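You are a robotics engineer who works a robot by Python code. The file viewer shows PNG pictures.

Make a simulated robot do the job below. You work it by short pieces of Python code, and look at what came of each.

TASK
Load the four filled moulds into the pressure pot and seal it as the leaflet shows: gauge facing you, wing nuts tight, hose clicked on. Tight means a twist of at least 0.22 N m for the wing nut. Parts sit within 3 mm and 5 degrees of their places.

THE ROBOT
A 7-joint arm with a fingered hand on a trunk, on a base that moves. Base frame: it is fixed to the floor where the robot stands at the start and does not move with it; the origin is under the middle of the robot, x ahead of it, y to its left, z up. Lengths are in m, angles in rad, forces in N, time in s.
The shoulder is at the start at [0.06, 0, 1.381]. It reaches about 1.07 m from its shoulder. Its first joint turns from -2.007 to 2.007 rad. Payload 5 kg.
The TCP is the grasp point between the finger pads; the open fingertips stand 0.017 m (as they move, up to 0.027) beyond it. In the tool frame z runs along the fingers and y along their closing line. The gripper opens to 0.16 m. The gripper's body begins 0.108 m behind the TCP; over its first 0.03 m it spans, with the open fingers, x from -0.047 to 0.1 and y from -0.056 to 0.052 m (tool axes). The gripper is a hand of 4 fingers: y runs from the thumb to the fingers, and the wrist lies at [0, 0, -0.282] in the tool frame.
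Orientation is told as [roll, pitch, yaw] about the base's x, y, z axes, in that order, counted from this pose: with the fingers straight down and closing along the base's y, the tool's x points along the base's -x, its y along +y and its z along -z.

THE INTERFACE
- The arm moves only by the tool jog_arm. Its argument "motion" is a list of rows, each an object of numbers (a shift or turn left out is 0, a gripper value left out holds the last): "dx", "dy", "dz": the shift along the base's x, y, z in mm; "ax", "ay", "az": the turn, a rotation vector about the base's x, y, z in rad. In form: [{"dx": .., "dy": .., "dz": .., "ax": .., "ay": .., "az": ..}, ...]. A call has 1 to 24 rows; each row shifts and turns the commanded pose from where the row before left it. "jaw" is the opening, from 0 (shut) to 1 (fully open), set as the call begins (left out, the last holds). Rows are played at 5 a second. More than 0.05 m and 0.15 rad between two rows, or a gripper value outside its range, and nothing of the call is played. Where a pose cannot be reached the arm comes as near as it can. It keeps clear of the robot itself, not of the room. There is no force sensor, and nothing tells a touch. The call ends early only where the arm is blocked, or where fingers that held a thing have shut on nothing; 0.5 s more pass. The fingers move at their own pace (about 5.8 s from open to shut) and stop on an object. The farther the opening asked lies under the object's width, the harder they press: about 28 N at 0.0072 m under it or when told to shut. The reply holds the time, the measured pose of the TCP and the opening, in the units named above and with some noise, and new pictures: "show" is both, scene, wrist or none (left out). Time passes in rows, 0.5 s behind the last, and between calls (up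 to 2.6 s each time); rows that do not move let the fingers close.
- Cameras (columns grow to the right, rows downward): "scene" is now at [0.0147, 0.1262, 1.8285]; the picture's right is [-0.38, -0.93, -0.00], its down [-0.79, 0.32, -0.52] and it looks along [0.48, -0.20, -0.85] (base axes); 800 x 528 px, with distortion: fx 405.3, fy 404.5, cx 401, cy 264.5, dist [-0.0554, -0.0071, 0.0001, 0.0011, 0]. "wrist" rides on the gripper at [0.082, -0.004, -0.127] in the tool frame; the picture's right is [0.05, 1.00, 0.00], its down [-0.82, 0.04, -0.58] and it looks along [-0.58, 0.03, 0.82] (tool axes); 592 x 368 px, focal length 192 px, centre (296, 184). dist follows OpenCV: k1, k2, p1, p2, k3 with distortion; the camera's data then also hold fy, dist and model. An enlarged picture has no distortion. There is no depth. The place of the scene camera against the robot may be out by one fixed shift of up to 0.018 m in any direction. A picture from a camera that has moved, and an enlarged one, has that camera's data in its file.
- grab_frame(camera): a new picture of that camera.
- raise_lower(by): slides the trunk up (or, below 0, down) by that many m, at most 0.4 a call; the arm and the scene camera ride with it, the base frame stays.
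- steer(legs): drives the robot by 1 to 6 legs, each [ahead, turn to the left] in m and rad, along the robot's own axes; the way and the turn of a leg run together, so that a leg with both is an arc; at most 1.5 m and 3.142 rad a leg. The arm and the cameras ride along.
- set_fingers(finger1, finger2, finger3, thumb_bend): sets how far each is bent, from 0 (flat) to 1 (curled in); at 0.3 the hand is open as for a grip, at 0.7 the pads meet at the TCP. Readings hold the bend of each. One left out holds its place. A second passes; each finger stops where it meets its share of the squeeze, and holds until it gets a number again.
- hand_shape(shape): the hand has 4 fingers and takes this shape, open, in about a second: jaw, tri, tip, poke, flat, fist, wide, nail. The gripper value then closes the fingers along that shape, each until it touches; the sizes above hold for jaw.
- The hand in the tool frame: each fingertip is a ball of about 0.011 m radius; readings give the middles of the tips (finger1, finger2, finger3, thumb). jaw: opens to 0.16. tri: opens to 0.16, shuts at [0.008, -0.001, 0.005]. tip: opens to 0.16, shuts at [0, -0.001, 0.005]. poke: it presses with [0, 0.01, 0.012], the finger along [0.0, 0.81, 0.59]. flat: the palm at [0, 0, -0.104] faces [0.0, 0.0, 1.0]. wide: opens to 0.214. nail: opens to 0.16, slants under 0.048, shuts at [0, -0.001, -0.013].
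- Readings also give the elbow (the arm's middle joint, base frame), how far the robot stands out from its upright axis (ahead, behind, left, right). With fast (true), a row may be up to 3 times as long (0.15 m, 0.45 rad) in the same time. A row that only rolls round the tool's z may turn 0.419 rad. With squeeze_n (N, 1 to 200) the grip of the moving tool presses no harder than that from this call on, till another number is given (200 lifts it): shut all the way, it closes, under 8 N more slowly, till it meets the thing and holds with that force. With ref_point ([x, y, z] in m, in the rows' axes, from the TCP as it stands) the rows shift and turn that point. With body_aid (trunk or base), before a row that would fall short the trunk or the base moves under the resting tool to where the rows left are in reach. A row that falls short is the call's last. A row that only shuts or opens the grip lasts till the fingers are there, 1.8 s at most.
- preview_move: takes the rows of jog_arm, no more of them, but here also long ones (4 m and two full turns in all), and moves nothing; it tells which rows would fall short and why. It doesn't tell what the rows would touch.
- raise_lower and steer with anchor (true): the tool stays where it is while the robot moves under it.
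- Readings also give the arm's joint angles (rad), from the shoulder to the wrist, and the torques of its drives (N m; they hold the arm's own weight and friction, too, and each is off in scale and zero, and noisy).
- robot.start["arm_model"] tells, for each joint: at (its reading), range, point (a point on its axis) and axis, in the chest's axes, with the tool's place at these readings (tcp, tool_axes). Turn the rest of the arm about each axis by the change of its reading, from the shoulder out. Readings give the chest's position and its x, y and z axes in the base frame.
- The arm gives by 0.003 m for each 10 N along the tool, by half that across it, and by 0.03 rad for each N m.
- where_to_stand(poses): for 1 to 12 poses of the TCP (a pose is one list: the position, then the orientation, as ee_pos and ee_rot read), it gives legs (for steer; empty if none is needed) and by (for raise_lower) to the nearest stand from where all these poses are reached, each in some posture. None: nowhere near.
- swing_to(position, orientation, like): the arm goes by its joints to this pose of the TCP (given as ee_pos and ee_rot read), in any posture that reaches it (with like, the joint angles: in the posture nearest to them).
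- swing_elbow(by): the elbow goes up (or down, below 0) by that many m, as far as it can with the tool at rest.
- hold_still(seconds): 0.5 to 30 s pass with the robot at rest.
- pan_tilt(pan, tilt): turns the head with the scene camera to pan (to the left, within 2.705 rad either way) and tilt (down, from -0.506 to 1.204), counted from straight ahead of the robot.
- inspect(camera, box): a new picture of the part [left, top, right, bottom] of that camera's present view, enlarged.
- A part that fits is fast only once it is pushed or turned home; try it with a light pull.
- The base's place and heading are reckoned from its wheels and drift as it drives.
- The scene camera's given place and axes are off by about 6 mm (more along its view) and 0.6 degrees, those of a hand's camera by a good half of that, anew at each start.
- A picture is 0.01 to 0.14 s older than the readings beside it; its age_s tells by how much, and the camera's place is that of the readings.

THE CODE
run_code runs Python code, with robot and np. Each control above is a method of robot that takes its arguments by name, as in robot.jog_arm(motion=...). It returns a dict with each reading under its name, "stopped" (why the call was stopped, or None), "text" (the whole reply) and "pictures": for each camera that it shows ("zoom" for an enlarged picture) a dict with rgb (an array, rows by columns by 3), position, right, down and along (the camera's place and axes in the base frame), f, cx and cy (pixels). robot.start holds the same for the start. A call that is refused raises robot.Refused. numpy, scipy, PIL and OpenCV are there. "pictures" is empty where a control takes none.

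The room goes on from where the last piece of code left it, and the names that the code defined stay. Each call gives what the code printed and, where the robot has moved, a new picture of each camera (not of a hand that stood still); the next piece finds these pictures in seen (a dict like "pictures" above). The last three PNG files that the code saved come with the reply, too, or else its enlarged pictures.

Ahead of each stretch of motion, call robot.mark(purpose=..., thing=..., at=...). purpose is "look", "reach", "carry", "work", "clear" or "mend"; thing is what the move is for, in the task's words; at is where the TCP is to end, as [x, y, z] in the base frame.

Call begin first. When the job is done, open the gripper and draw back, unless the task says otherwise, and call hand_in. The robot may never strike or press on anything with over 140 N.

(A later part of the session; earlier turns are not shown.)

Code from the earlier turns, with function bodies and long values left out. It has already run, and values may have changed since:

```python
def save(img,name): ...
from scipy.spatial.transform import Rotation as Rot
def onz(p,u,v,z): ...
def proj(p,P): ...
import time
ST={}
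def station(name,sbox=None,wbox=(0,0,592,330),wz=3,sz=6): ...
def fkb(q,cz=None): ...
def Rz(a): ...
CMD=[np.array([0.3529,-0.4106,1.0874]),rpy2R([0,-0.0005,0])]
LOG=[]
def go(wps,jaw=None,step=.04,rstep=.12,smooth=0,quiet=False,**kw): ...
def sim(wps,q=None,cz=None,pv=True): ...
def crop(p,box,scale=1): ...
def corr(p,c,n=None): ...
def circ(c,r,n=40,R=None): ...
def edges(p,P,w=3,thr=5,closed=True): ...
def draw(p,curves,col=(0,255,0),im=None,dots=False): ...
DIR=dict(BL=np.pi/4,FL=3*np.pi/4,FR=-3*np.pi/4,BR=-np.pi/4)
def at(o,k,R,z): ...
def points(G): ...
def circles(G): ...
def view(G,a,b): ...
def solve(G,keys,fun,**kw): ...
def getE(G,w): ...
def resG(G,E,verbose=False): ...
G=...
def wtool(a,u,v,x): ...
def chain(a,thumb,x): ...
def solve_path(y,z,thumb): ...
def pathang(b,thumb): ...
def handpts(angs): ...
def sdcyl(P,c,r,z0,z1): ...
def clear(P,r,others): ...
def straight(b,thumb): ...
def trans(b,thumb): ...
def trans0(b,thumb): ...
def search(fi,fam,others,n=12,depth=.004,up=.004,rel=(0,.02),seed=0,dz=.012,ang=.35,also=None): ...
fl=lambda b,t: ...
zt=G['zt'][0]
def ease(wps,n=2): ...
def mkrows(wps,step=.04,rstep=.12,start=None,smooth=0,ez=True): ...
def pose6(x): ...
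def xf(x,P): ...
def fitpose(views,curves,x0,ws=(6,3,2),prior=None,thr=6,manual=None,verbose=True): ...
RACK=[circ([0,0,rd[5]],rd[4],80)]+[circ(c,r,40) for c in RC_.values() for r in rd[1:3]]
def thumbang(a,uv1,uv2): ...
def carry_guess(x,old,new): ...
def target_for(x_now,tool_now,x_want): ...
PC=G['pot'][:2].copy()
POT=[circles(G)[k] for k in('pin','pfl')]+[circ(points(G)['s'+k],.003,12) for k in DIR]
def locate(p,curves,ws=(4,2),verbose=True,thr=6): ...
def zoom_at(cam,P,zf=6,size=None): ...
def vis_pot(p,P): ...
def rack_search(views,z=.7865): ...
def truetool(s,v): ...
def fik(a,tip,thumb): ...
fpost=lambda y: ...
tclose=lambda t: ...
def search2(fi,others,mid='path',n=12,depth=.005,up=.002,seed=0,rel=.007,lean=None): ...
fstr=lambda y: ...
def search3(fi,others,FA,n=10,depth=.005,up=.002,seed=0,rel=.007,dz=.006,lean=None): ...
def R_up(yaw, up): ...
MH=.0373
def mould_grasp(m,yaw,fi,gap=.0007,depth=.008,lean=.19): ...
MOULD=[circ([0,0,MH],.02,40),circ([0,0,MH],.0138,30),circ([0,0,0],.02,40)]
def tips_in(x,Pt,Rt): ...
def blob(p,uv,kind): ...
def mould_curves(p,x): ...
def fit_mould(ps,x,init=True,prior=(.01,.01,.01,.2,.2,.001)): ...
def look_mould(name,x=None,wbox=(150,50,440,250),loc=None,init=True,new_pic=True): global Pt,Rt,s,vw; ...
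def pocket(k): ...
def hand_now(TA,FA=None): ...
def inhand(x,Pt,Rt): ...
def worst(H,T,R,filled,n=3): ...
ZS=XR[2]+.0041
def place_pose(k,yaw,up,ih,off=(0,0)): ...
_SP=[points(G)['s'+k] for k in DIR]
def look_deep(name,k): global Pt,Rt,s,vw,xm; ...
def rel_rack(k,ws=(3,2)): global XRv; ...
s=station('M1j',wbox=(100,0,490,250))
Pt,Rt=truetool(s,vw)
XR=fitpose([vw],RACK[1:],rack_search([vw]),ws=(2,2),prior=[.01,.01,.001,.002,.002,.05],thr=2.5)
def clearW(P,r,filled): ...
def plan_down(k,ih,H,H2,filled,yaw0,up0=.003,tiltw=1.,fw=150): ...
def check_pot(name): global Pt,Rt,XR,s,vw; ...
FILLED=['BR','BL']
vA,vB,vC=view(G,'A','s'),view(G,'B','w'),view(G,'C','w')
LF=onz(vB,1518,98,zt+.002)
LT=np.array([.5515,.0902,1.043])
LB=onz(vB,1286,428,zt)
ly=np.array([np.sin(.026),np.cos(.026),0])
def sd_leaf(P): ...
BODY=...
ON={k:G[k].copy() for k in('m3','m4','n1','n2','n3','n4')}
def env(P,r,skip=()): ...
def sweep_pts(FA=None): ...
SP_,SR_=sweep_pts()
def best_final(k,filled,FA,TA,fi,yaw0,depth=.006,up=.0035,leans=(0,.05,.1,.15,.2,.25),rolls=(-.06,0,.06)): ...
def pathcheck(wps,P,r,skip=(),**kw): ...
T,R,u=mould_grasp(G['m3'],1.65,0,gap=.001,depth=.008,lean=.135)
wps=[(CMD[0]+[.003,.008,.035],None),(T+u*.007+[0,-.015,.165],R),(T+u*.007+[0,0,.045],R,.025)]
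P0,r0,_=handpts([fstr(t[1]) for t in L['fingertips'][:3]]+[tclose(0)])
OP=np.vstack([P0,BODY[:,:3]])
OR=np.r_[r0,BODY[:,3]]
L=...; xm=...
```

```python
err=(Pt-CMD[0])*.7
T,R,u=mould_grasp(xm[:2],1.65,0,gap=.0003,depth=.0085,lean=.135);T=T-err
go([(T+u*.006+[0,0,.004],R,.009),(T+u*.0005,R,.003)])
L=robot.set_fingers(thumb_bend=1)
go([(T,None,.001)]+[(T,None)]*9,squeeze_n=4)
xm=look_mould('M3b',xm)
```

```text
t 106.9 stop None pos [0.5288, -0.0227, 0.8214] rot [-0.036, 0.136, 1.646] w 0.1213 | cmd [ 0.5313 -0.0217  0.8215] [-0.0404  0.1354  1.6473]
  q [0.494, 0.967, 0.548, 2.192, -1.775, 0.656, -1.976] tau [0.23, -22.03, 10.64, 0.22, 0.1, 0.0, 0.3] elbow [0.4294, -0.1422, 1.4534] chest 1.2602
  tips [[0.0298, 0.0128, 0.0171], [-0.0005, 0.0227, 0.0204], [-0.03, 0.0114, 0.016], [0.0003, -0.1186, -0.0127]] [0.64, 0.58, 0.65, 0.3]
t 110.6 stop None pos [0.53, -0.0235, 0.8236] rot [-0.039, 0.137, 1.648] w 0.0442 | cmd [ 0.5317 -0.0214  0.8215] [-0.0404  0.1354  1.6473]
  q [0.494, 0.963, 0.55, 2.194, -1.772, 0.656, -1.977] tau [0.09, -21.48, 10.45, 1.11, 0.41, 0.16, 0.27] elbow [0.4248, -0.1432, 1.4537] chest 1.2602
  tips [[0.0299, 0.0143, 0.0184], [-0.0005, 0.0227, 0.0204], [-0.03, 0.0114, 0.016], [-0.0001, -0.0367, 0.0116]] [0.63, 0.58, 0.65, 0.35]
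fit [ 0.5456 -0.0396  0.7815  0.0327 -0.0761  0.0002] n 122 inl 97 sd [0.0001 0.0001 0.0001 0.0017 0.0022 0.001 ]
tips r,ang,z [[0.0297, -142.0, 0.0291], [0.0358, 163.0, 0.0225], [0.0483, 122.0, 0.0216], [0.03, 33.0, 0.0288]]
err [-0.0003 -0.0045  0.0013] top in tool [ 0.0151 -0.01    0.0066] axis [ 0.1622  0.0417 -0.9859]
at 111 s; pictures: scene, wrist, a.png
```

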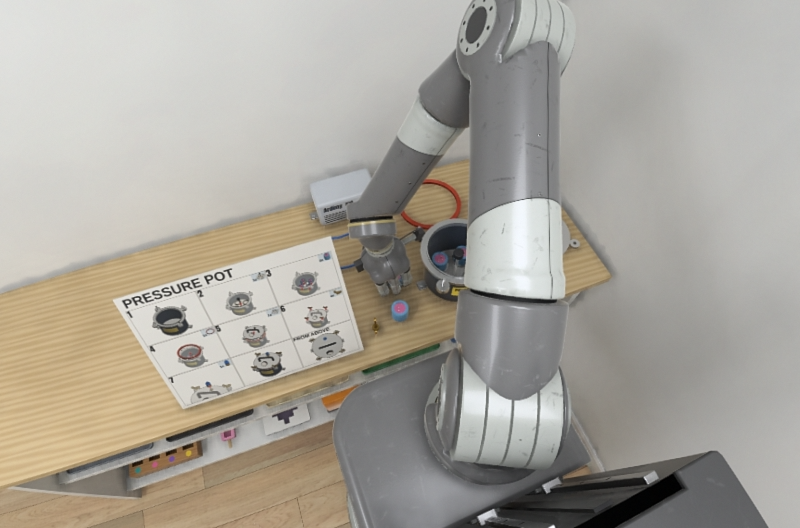

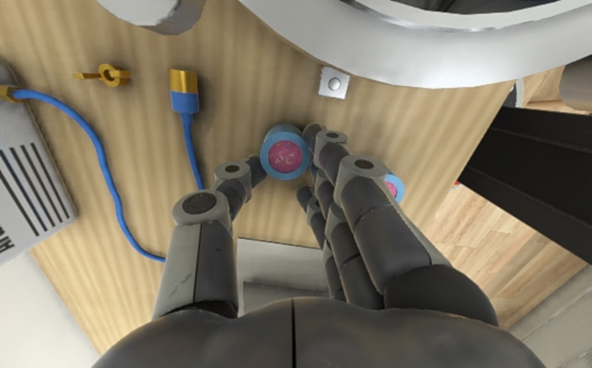

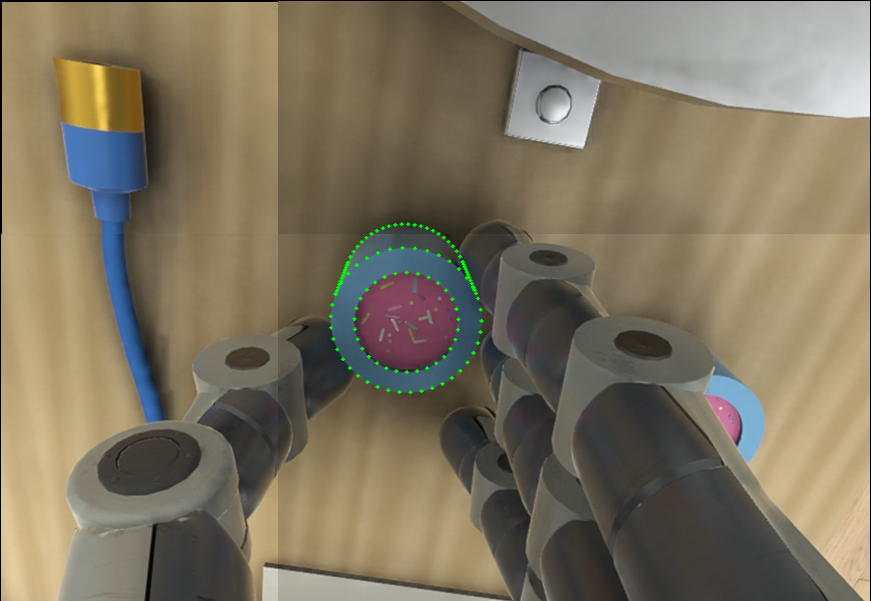

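```python
TA=thumbang('M3b',(149,459),(248,358))
ih=inhand(xm,Pt,Rt);H=hand_now(TA);H2=hand_now(TA+[-4,0,0])
PL=plan_down('FR',ih,H,H2,FILLED,.62)
T,R=PL[-1]
wps=[(CMD[0]+[0,0,.008],None,.004),(CMD[0]+[-.005,0,.06],None,.018),(np.r_[CMD[0][:2]+[-.01,-.005],T[2]+.04],Rz(-.15)@CMD[1]),(T+[0,0,.04],R),(T,R,.014),PL[-2]+(.012,)]
HP=np.vstack([H[0],BODY[:,:3],ih[0]+ih[1]*.012]);HR=np.r_[H[1],BODY[:,3],.024]
if pathcheck(wps[:-2],HP,HR,('table','m3'),step=.03,smooth=1)>=10:
    robot.mark(purpose='carry',thing='mould',at=PL[0][0].round(3).tolist())
    go(wps,step=.03,smooth=1);ON.pop('m3')
    xm=look_mould('M3c',wbox=(100,0,490,250),loc=POT[:2])
```

```text
M3b [-0.0561 -0.0481] [-0.049  -0.0061] [-0.0367, 0.0116] [0.055  0.0426 0.0215] -18.9 [28.6 25.2]
0.003 [ 0.5943  0.      0.     -0.0416  0.0057] [(1.3, 'rod:d3'), (1.9, 'BR:d4'), (2.4, 'wall:d1'), (2.8, 'FL:d3')]
0.012 [ 0.5943  0.      0.     -0.0416  0.0057] [(1.3, 'rod:d3'), (2.4, 'wall:d1'), (5.1, 'BR:d4'), (6.0, 'knob:d3')]
0.03 [ 0.6313  1.6936  4.1817 -0.0539  0.0398] [(5.5, 'rod:d3'), (5.5, 'wall:d1'), (7.1, 'knob:d3'), (12.1, 'wall:d4')]
0.045 [ 0.6629  1.5406  6.5008 -0.0529  0.0478] [(5.6, 'wall:d1'), (6.2, 'knob:d3'), (8.8, 'rod:d3'), (12.4, 'knob:d4')]
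0.06 [ 0.6911  0.7906  8.1498 -0.0447  0.0446] [(4.3, 'knob:d3'), (4.6, 'wall:d1'), (7.8, 'knob:d4'), (11.5, 'rod:d3')]
0.08 [ 0.704   0.3362  8.8092 -0.0348  0.0425] [(3.9, 'knob:d3'), (4.0, 'wall:d1'), (9.5, 'knob:d4'), (12.7, 'rod:d3')]
0.1 [ 0.7041 -0.6136  8.2023 -0.0234  0.0291] [(11.0, 'wall:d1'), (14.5, 'knob:d3'), (20.3, 'wall:d2'), (21.7, 'rod:d3')]
0.125 [ 0.7041 -0.6053  8.2075 -0.0187  0.0233] [(33.3, 'wall:d1'), (35.1, 'wall:d2'), (37.4, 'knob:d3'), (42.5, 'rod:d3')]
released [(1.3, 'rod:d3'), (1.7, 'BR:d4'), (2.4, 'wall:d1'), (2.8, 'FL:d3'), (3.9, 'wall:d4')]
19 [(18, 'leaf', 0), (20, 'm4', 0), (30, 'pot', 6), (32, 'lug', 0), (47, 'hose', 0), (51, 'n3', 0)]
t 115.7 stop None pos [0.4807, -0.1924, 0.9314] rot [0.042, 0.194, 0.707] w 0.0443 | cmd [ 0.4812 -0.1908  0.9318] [0.0435 0.2003 0.7078]
  q [0.932, 0.717, 0.623, 2.142, -1.114, 0.86, -2.133] tau [-0.32, -21.16, 9.9, -3.0, 0.27, 0.05, 0.34] elbow [0.3052, -0.2119, 1.531] chest 1.26
  tips [[0.03, 0.0158, 0.0176], [-0.0005, 0.0227, 0.0204], [-0.03, 0.0114, 0.016], [0.0, -0.0343, 0.0111]] [0.62, 0.58, 0.65, 0.35]
loc [ 0.0002 -0.0004  0.0003 -0.0004 -0.0003 -0.0002] 102 97
fit [ 0.4726 -0.2095  0.8906 -0.001  -0.008  -0.9521] n 115 inl 100 sd [0.0001 0.0001 0.0001 0.0017 0.0018 0.001 ]
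tips r,ang,z [[0.0294, -141.0, 0.0309], [0.0342, 162.0, 0.0224], [0.0473, 120.0, 0.0204], [0.0294, 33.0, 0.029]]
err [-0.0016 -0.0019  0.0002] top in tool [ 0.0153 -0.0082  0.0069] axis [ 0.1977  0.0462 -0.9792]
at 116 s; pictures: scene, wrist, a.png
```

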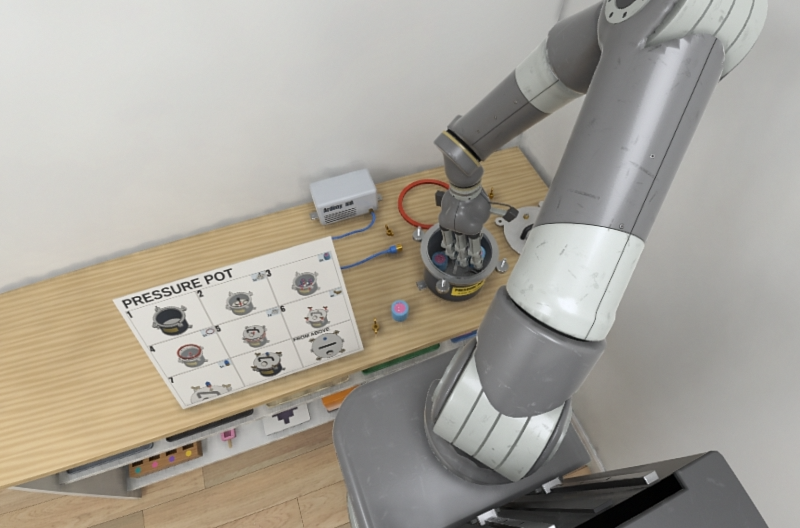

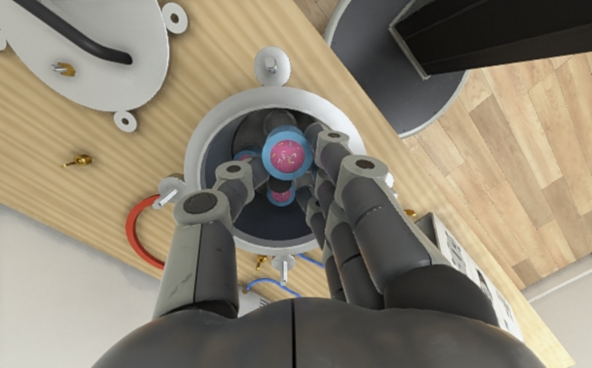

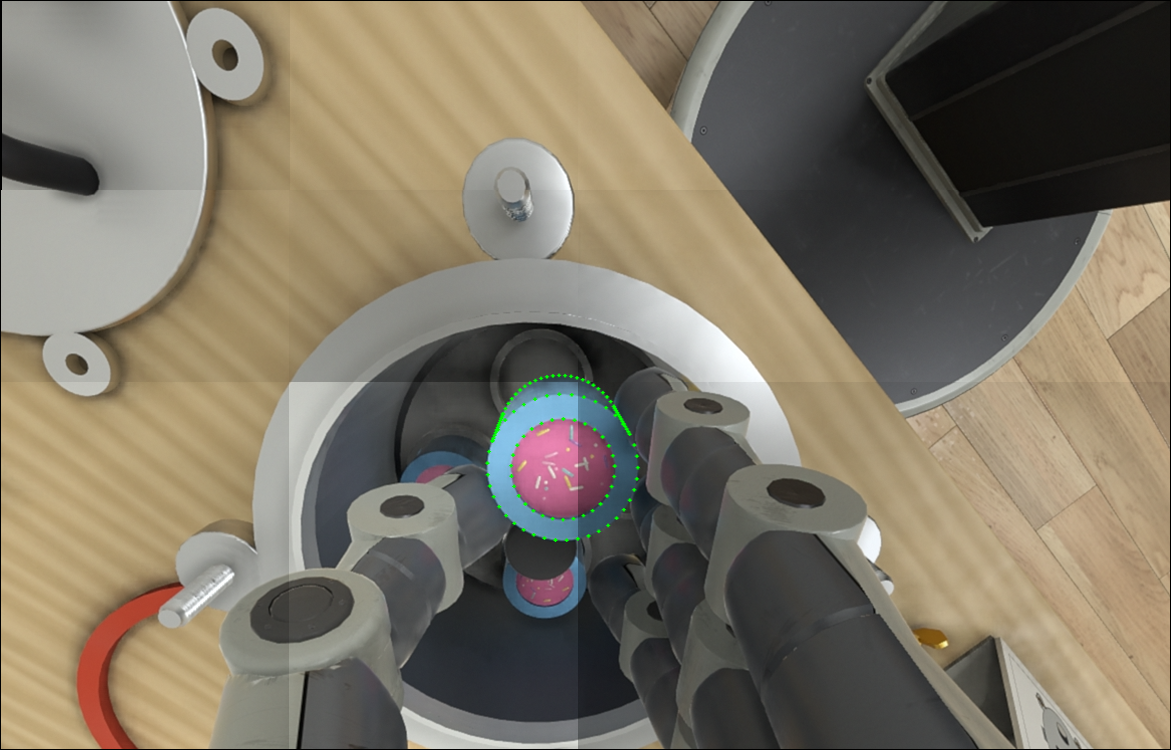

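```python
CMD[0]=CMD[0]+[-.001,-.0015,0]   # resync my record of the commanded pose after the trunk move
TA=thumbang('M3c',(302,606),(402,506));ih=inhand(xm,Pt,Rt);H=hand_now(TA);H2=hand_now(TA+[-4,0,0])
PL=plan_down('FR',ih,H,H2,FILLED,.62);err=Pt-CMD[0]
go([(p[0]-err,p[1]) for p in PL[2:-2][::-1]]+[(PL[1][0]-err,PL[1][1],.004)],step=.007)
look_deep('M3d','FR');off=rel_rack('FR')
z=zoom_at('wrist',xm[:3],4);save(draw(crop(z,(0,0,600,400),2),[xf(xm,c) for c in MOULD[::2]],dots=True),'b.png')
```

```text
M3c [-0.0557 -0.0477] [-0.048 -0.006] [-0.0343, 0.0111] [0.0552 0.0424 0.0219] -18.4 [28.8 28.3]
0.003 [ 0.6167  0.      0.     -0.0402 -0.0085] [(0.7, 'rod:d3'), (1.4, 'BR:d4'), (1.6, 'wall:d1'), (2.1, 'FL:d3')]
0.012 [ 0.6167  0.      0.     -0.0402 -0.0085] [(0.7, 'rod:d3'), (1.6, 'wall:d1'), (5.2, 'BR:d4'), (6.1, 'knob:d3')]
0.03 [ 0.6572  1.7108  4.4309 -0.053   0.0308] [(5.0, 'rod:d3'), (5.0, 'wall:d1'), (7.2, 'knob:d3'), (12.3, 'wall:d4')]
0.045 [ 0.6895  1.5366  6.7798 -0.0521  0.0419] [(5.2, 'wall:d1'), (6.2, 'knob:d3'), (8.3, 'rod:d3'), (11.0, 'knob:d4')]
0.06 [ 0.7184  0.7375  8.449  -0.0444  0.0412] [(4.1, 'knob:d3'), (4.3, 'wall:d1'), (6.2, 'knob:d4'), (11.1, 'rod:d3')]
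0.08 [ 0.7333  0.2328  9.2332 -0.0351  0.0407] [(3.7, 'wall:d1'), (3.8, 'knob:d3'), (8.2, 'knob:d4'), (12.5, 'rod:d3')]
0.1 [ 0.7334 -0.7597  8.6143 -0.0235  0.0277] [(11.3, 'wall:d1'), (13.5, 'knob:d3'), (20.4, 'wall:d2'), (20.8, 'rod:d3')]
0.125 [ 0.7334 -0.7519  8.6194 -0.0189  0.0222] [(33.8, 'wall:d1'), (35.2, 'wall:d2'), (36.2, 'knob:d3'), (41.4, 'rod:d3')]
released [(0.7, 'rod:d3'), (1.0, 'BR:d4'), (1.6, 'wall:d1'), (2.1, 'FL:d3'), (4.2, 'wall:d4')]
t 119.8 stop None pos [0.4824, -0.2012, 0.844] rot [0.012, 0.216, 0.616] w 0.0443 | cmd [ 0.4838 -0.1997  0.8433] [0.0087 0.2154 0.6135]
  q [0.817, 0.916, 0.476, 2.063, -1.271, 0.749, -1.857] tau [-1.06, -23.61, 9.26, -2.21, 0.23, 0.1, 0.33] elbow [0.3593, -0.2242, 1.4668] chest 1.2603
  tips [[0.03, 0.0158, 0.0176], [-0.0005, 0.0227, 0.0204], [-0.03, 0.0114, 0.016], [0.0, -0.0343, 0.0111]] [0.62, 0.58, 0.65, 0.35]
loc [-0.0001 -0.0014  0.0023 -0.0008  0.0015  0.0021] 105 79
err [-0.0006 -0.002   0.0016] [0.0038 0.0027 0.0018] mould off [-0.0001 -0.0015  0.0133] [-0.0363 -0.0059]
[(-0.3, 'rod:d3'), (1.1, 'wall:d1'), (4.1, 'knob:d3'), (5.9, 'wall:d4')]
fit [ 0.507  -0.1884  0.7868 -0.0042  0.0063 -0.0427] n 158 inl 70 sd [0.0001 0.0001 0.0002 0.001  0.0013 0.0013]
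off vs rack [-0.0001 -0.0013  0.0128] rack-pot [-0.0005  0.0003]
at 120 s; pictures: scene, wrist, a.png, b.png
```

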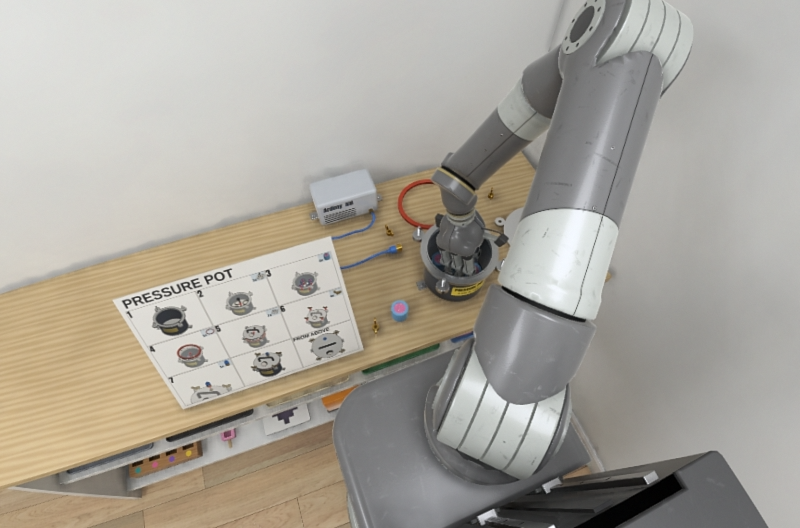

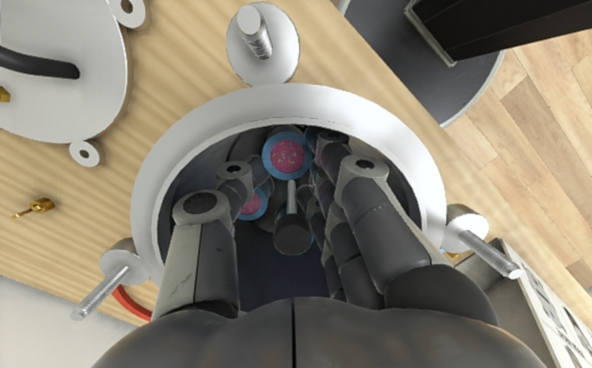

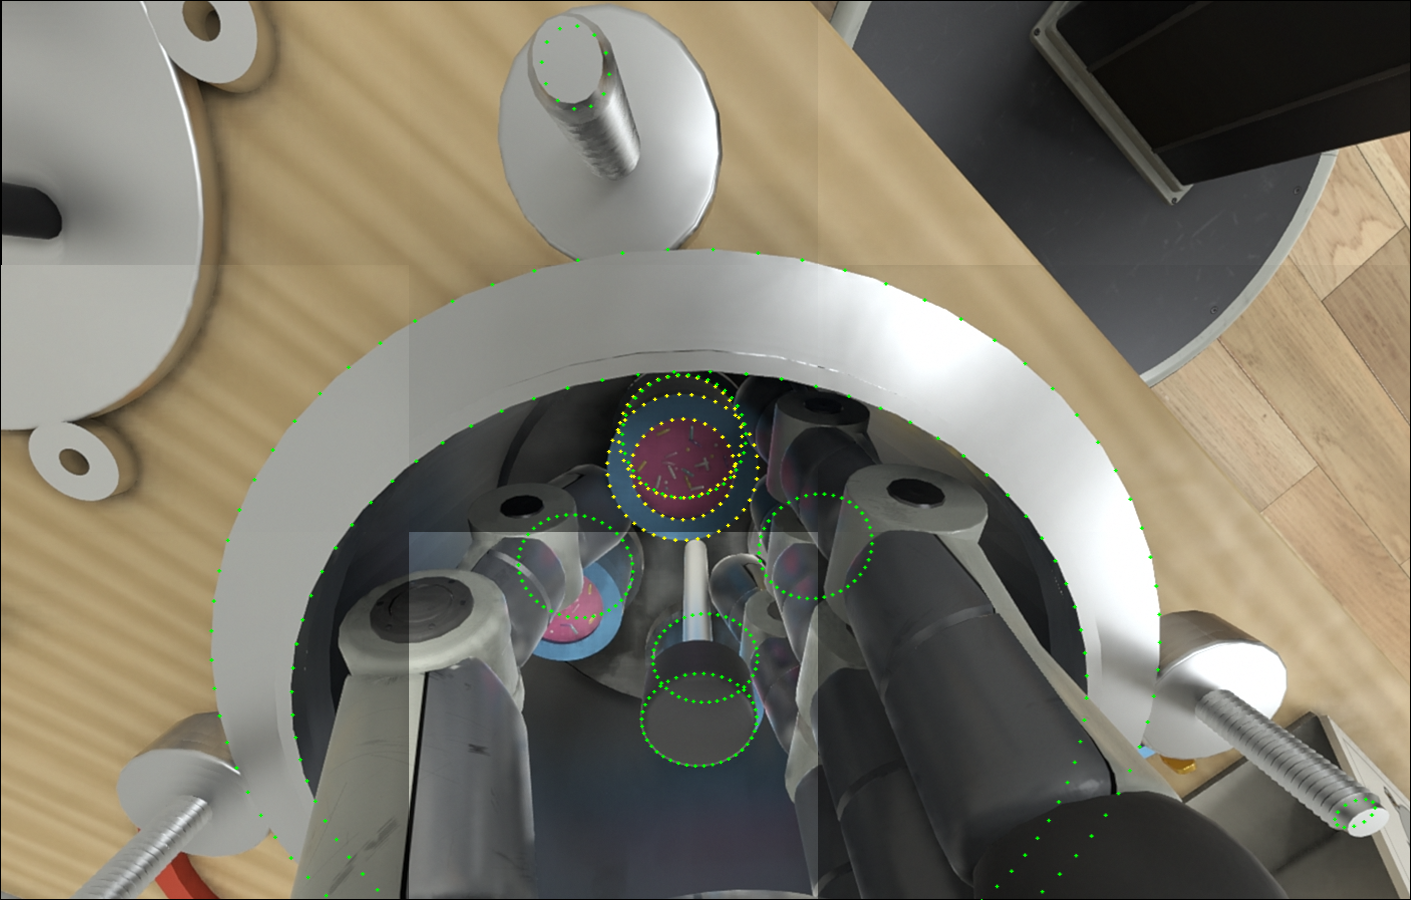

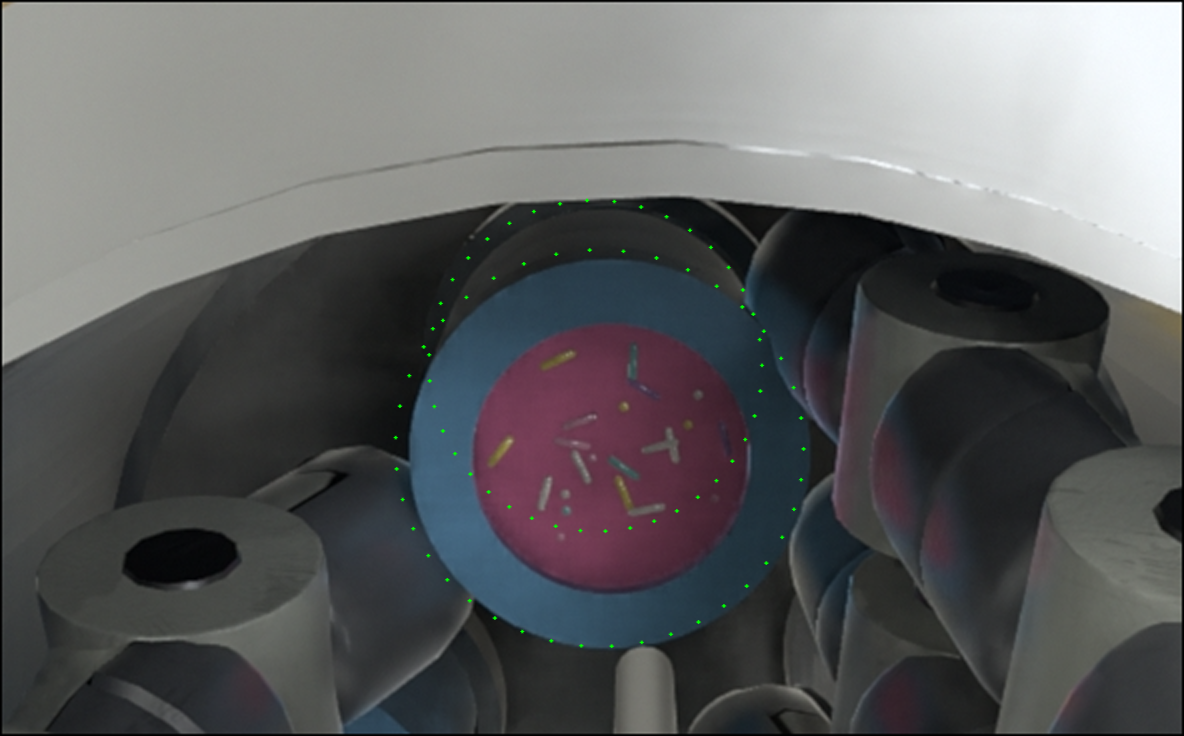

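```python
names2=['B','K4','K5','K8','M1f','M1j','M2d','M2h','M3a','M3c','M3d']
G['stud']=np.array([.1047,.1467,.0148,.1165]);G['stop']=np.array([.003])
def potcurves(G):
    z=G['zt'][0];pd=G['potd'];c=G['pot'][:2];C=[circ([*c,z+pd[1]],pd[0],90),circ([*c,z+pd[3]],pd[2],90)]
    for k in DIR: C+=[circ(at(G['pot'],k,G['stud'][0],z+G['stud'][1]),G['stop'][0],16),circ(at(G['pot'],k,G['stud'][0],z+G['stud'][3]),G['stud'][2],24)]
    return C
def lidcurves(G):
    C=circles(G);return [C['lid']]+[C[a+k] for a in('e','eo') for k in DIR]+[C['gi'],C['go']]
for a in names2: G[a,'w']=locate(corr(ST[a]['w'],G['cw']),POT[:2],ws=(8,4,2),verbose=False)['n']
cw0=G['cw'].copy()
def res2(G,E):
    C=potcurves(G)+LC;r=[(G['cw']-cw0)/[.001,.001,.002,.001,.002,.002,.0005]]
    for a in names2:
        p=view(G,a,'w');r.append(G[a,'w']/([.0006]*3+[.0015]*3)*.5);r.append(np.concatenate([((proj(p,c[ok])-U[ok])*N[ok]).sum(1) for c,(ok,U,N) in zip(C,E[a]) if ok.any()])/.6)
    return np.concatenate(r)
LC=lidcurves(G);t=time.time()
for w in(6,3,2):
    E={a:[edges(view(G,a,'w'),c,w,5) for c in potcurves(G)+LC] for a in names2}
    G,SD=solve(G,['pot','potd','stud','stop']+[(a,'w') for a in names2],lambda H_:res2(H_,E),loss='cauchy',f_scale=max(1,w/3),max_nfev=12)
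print(time.time()-t)
for k in['pot','potd','stud','stop']:print(k,G[k],SD[k])
for a in names2: print(a,round(ST[a]['L']['ee_rot'][2],2),G[a,'w'])
save(draw(view(G,'M3d','w'),potcurves(G)+LC+[xf(XR,circ([0,0,.1015],.0127))]+[xf([*pocket(k),ZS,0,0,0],MOULD[0]) for k in FILLED],dots=True),'a.png')
```

```text
7.317989349365234
pot [ 0.5077 -0.1884 -0.0254] [0.0001 0.     0.0002]
potd [0.0757 0.1231 0.0919 0.1192 4.2852 3.2073] [0.     0.0001 0.0001 0.0001 0.     0.    ]
stud [0.1046 0.148  0.0147 0.1185] [0.0001 0.0001 0.     0.0001]
stop [0.003] [0.]
B 0.12 [ 0.0008  0.0003  0.0003  0.0014  0.0006 -0.0009]
K4 0.41 [-0.0002 -0.0001 -0.0002 -0.0014 -0.0003 -0.0003]
K5 0.41 [ 0.0002 -0.0007  0.0001  0.0041  0.0004 -0.0007]
K8 0.41 [-0.0003  0.0002  0.0008  0.0001 -0.0008 -0.0006]
M1f -0.83 [-0.0003  0.0006  0.001  -0.0007 -0.0008 -0.0002]
M1j -0.84 [ 0.0004  0.0007  0.0002 -0.0004 -0.0017 -0.0023]
M2d 0.76 [-0.0003 -0.0006  0.0004  0.0016  0.0007 -0.0003]
M2h 0.75 [ 0.0004 -0.0011  0.0008 -0.0001  0.0001  0.0011]
M3a 1.65 [ 0.0013 -0.0013  0.0003  0.0013  0.0011 -0.    ]
M3c 0.71 [ 0.0004 -0.0004  0.0004  0.0008  0.0006 -0.0009]
M3d 0.62 [-0.0003 -0.0011  0.0022  0.0002  0.0002 -0.0009]
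at 120 s; pictures: a.png
```

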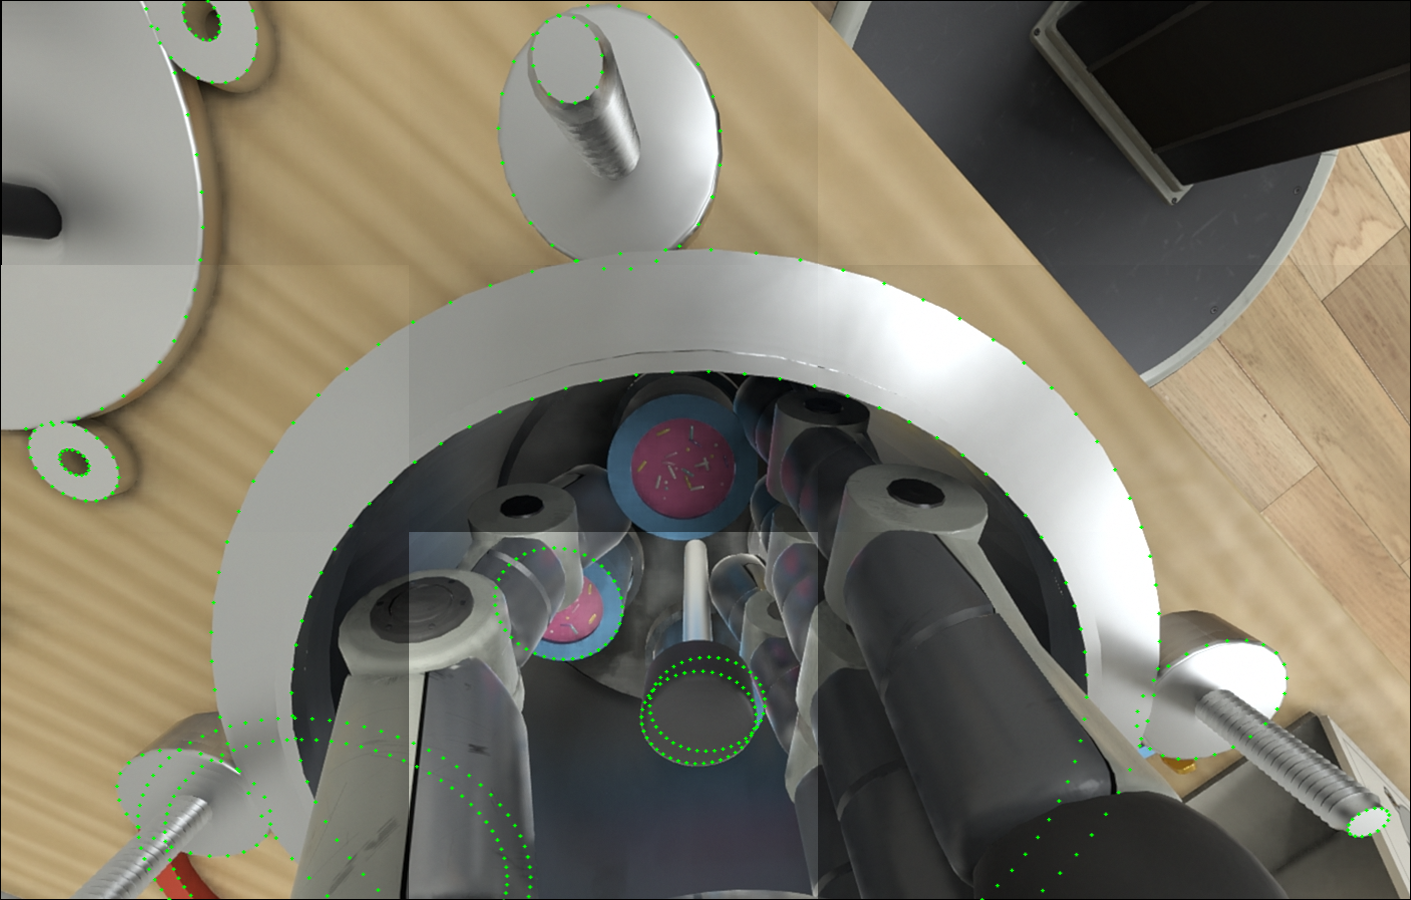

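```python
G['potd'][4:]=[.0062,.079];XR[:2]+=G['pot'][:2]-PC;PC=G['pot'][:2].copy();POT=potcurves(G);_SP=[points(G)['s'+k] for k in DIR]
vw=view(G,'M3d','w');vw['n']=G['M3d','w'];new=truetool(s,vw);xm=carry_guess(xm,(Pt,Rt),new);Pt,Rt=new
off=xm[:3]-[*pocket('FR'),ZS];print(off);x2=fit_mould(vw,xm,False);print(x2[:3]-[*pocket('FR'),ZS])
def look_deep(name,k):
    global s,vw,Pt,Rt,xm
    s=station(name,wbox=(60,0,530,300));vw=locate(view(G,name,'w'),POT+LC[:9],ws=(10,5,2));new=truetool(s,vw);xm=carry_guess(xm,(Pt,Rt),new);Pt,Rt=new;off=xm[:3]-[*pocket(k),ZS]
    print('err',Pt-CMD[0],Rot.from_matrix(Rt@CMD[1].T).as_rotvec(),'mould off',off,xm[3:5]);print(worst(H,Pt,Rt,FILLED,4))
    save(draw(vw,[xf(XR,c) for c in RACK[1::2]+[circ([0,0,.102],.0127)]]+POT,dots=True,im=draw(vw,[xf(xm,c) for c in MOULD],(255,255,0),dots=True)),'a.png');return off
go([(CMD[0]-off+[0,0,.0108],None,.0012)])
off=look_deep('M3e','FR')
if np.hypot(*off[:2])<.0009:
    go([(CMD[0]-off+[0,0,.003],None,.002)]);off=look_deep('M3f','FR')
z=zoom_at('wrist',xm[:3],4);save(crop(z,(0,0,600,400),2)['rgb'],'b.png')
```

```text
[-0.0002 -0.0013  0.0133]
fit [ 0.4746 -0.2188  0.804  -0.0348 -0.0041 -1.0387] n 111 inl 88 sd [0.0001 0.0001 0.0002 0.0017 0.002  0.001 ]
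[-0.0003 -0.0013  0.0134]
t 120.7 stop None pos [0.4854, -0.1976, 0.8409] rot [0.012, 0.216, 0.616] w 0.0443 | cmd [ 0.4839 -0.1984  0.8408] [0.0087 0.2154 0.6135]
  q [0.806, 0.923, 0.473, 2.059, -1.276, 0.747, -1.845] tau [-0.5, -23.12, 9.01, -2.05, 0.18, 0.16, 0.28] elbow [0.3641, -0.2225, 1.4667] chest 1.2603
  tips [[0.03, 0.0158, 0.0176], [-0.0005, 0.0227, 0.0204], [-0.03, 0.0114, 0.016], [0.0, -0.0343, 0.0111]] [0.62, 0.58, 0.65, 0.35]
loc [ 0.0001  0.0002  0.0004 -0.0001  0.0009  0.0003] 229 169
err [0.0008 0.0005 0.0013] [ 0.0039  0.0013 -0.0005] mould off [0.0013 0.0021 0.0105] [-0.0363 -0.0072]
[(1.7, 'rod:d3'), (2.8, 'BR:d4'), (3.4, 'wall:d1'), (8.0, 'knob:d3')]
at 121 s; pictures: scene, wrist, a.png, b.png
```

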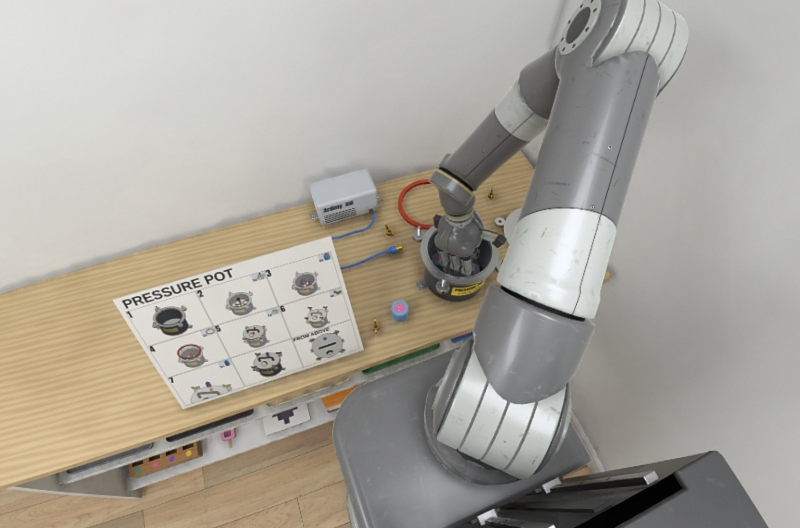

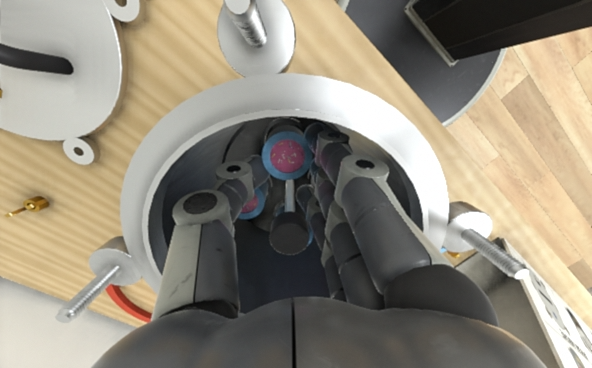

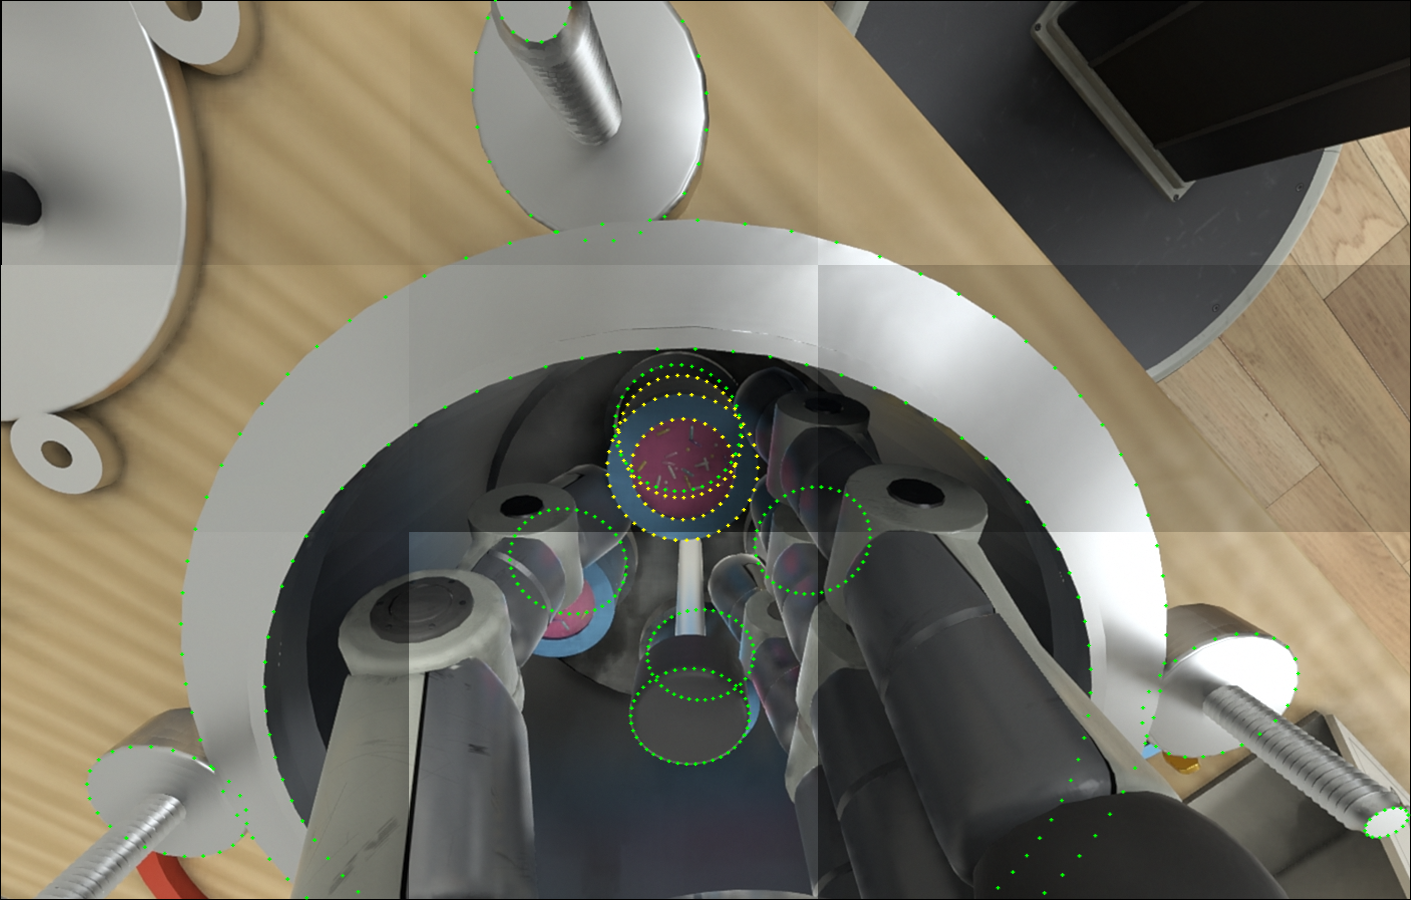

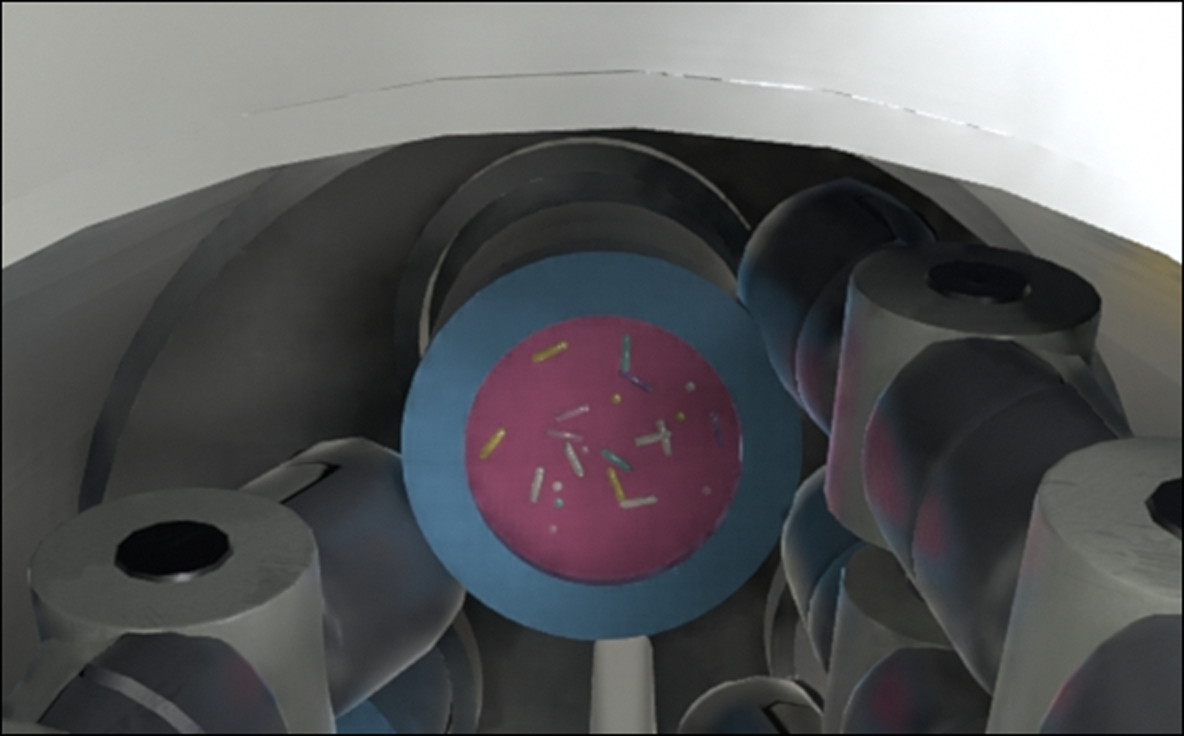

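```python
def jac(q=None):
    p,r,pts,ax=fkb(L['joint angles'] if q is None else q);return np.vstack([np.cross(ax,p-pts).T,ax.T])
J=jac();Jp=np.linalg.pinv(J);print('dq1 per m',Jp[0,:3],'J1',J[:3,0])
for d in([0,0,-2.5],[-.6,-1,-2.5],[-1.3,-2.1,-2.5],[-1.3,-2.1,0]):
    d=np.array(d);print(d,'if stuck',d-J[:3,0]*(Jp[0,:3]@d),'dq1',Jp[0,:3]@d)
for l in LOG[-32:]:
    e=np.array(l['L']['ee_pos'])-l['cmd'][0];print(l['L']['clock'],(e*1000).round(1),l['L']['joint angles'][:4],l['L']['joint torques'][0])
```

```text
dq1 per m [-0.6005 -1.6372  1.0642] J1 [-0.1979 -0.3641  0.    ]
[ 0.   0.  -2.5] if stuck [-0.5264 -0.9687 -2.4999] dq1 -2.6604947117163116
[-0.6 -1.  -2.5] if stuck [-0.7312 -1.2414 -2.5   ] dq1 -0.6629645218291045
[-1.3 -2.1 -2.5] if stuck [-0.9917 -1.5326 -2.5001] dq1 1.558340124576801
[-1.3 -2.1  0. ] if stuck [-0.4653 -0.5639 -0.0002] dq1 4.218834836293112
19.7 [ 1.3 -1.6  0.8] [-0.094, 1.309, 0.503, 1.134] -0.27
22.0 [-0.4 -0.9  1.4] [0.297, 1.173, 0.607, 1.595] -0.01
26.7 [-0.  -0.6  2.2] [1.269, 0.871, 0.77, 2.082] -1.08
29.7 [-0.5  1.6  0. ] [1.093, 1.124, 0.529, 1.963] -0.56
30.4 [ 0.5 -0.6  0.9] [1.087, 1.138, 0.52, 1.951] 0.13
33.3 [-0.9  0.4  1.4] [1.056, 1.117, 0.485, 2.004] -0.02
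35.2 [ 0.4 -0.4  0.6] [1.038, 1.117, 0.515, 1.977] -0.07
39.6 [ 0.7  1.8 -0.4] [0.681, 1.463, 0.401, 0.955] -0.68
42.9 [ 0.7  1.2 -0.2] [0.675, 1.567, 0.398, 0.855] -0.18
46.3 [1.1 0.9 0.2] [0.677, 1.567, 0.398, 0.855] -0.59
48.2 [ 0.6 -0.7 -1.3] [0.71, 1.417, 0.38, 1.059] -0.44
52.5 [-0.7 -0.6 -0.2] [0.208, 0.897, -0.192, 2.162] 0.1
56.2 [ 1.1  0.3 -0.6] [0.187, 1.145, -0.229, 2.025] 0.55
56.9 [-0.7 -0.2 -0.6] [0.188, 1.15, -0.23, 2.021] 0.16
58.2 [ 1.8 -0.6 -0.3] [0.188, 1.173, -0.229, 2.0] -0.58
65.2 [ 1.2 -0.9  0.5] [0.237, 0.826, -0.164, 2.189] 0.93
69.7 [-0.1 -2.1 -0.2] [0.7, 1.382, 0.264, 0.693] 0.21
73.9 [0.1 0.3 0.5] [0.705, 1.473, 0.278, 0.648] 0.01
77.4 [0.5 0.  0.6] [0.705, 1.473, 0.278, 0.646] -0.39
79.7 [ 0.3 -1.4 -0.9] [0.735, 1.286, 0.272, 0.902] -0.42
84.6 [-0.7 -2.9 -0.7] [1.316, 0.805, 0.822, 2.225] -0.16
88.1 [-0.8 -1.9 -0.5] [1.173, 0.929, 0.635, 2.168] -0.92
89.3 [-0.4 -1.2  1.4] [1.049, 0.929, 0.548, 2.152] 0.0
91.0 [-2.3 -0.2  1.4] [1.031, 0.944, 0.522, 2.142] -0.82
96.0 [-1.4 -0.5  1.3] [1.052, 0.922, 0.55, 2.159] 0.48
99.4 [-0.6 -1.4  1.7] [1.37, 0.771, 0.901, 2.234] -0.08
104.8 [-2.3 -1.6  2.1] [0.553, 0.843, 0.611, 2.257] 0.03
106.9 [-2.5 -1.  -0.1] [0.494, 0.967, 0.548, 2.192] 0.23
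110.6 [-1.7 -2.1  2.1] [0.494, 0.963, 0.55, 2.194] 0.09
115.7 [-0.5 -1.6 -0.4] [0.932, 0.717, 0.623, 2.142] -0.32
119.8 [-1.4 -1.5  0.7] [0.817, 0.916, 0.476, 2.063] -1.06
120.7 [1.5 0.8 0.1] [0.806, 0.923, 0.473, 2.059] -0.5
at 121 s; pictures: none, as the robot has not moved
```

```python
go([(CMD[0]+[-.0014,-.0023,-.0013],None,.0016)])
off=look_deep('M3f','FR')
if np.hypot(*(off[:2]-[.0003,.0005]))<.0008:
    go([(CMD[0]+[0,0,.0065-off[2]],None,.0015),(CMD[0]+[.0003,.0005,.003-off[2]],None,.002)]);off=look_deep('M3g','FR')
z=zoom_at('wrist',xm[:3],4);save(crop(z,(0,0,600,400),2)['rgb'],'b.png')
```

```text
t 121.5 stop None pos [0.4835, -0.2004, 0.8419] rot [0.012, 0.216, 0.616] w 0.0443 | cmd [ 0.4825 -0.2007  0.8395] [0.0087 0.2154 0.6135]
  q [0.812, 0.923, 0.469, 2.059, -1.276, 0.744, -1.848] tau [-0.34, -23.74, 9.16, -1.26, 0.22, 0.12, 0.21] elbow [0.361, -0.2301, 1.4626] chest 1.2603
  tips [[0.03, 0.0158, 0.0176], [-0.0005, 0.0227, 0.0204], [-0.03, 0.0114, 0.016], [0.0, -0.0343, 0.0111]] [0.62, 0.58, 0.65, 0.35]
loc [ 0.0015 -0.0005  0.0002  0.0005  0.0004 -0.0009] 233 170
err [ 0.0013 -0.0002  0.002 ] [ 0.004   0.0011 -0.0009] mould off [ 0.0004 -0.0008  0.0099] [-0.0362 -0.0073]
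[(-0.3, 'rod:d3'), (1.7, 'wall:d1'), (4.2, 'BR:d4'), (5.7, 'knob:d3')]
at 121 s; pictures: scene, wrist, a.png, b.png
```

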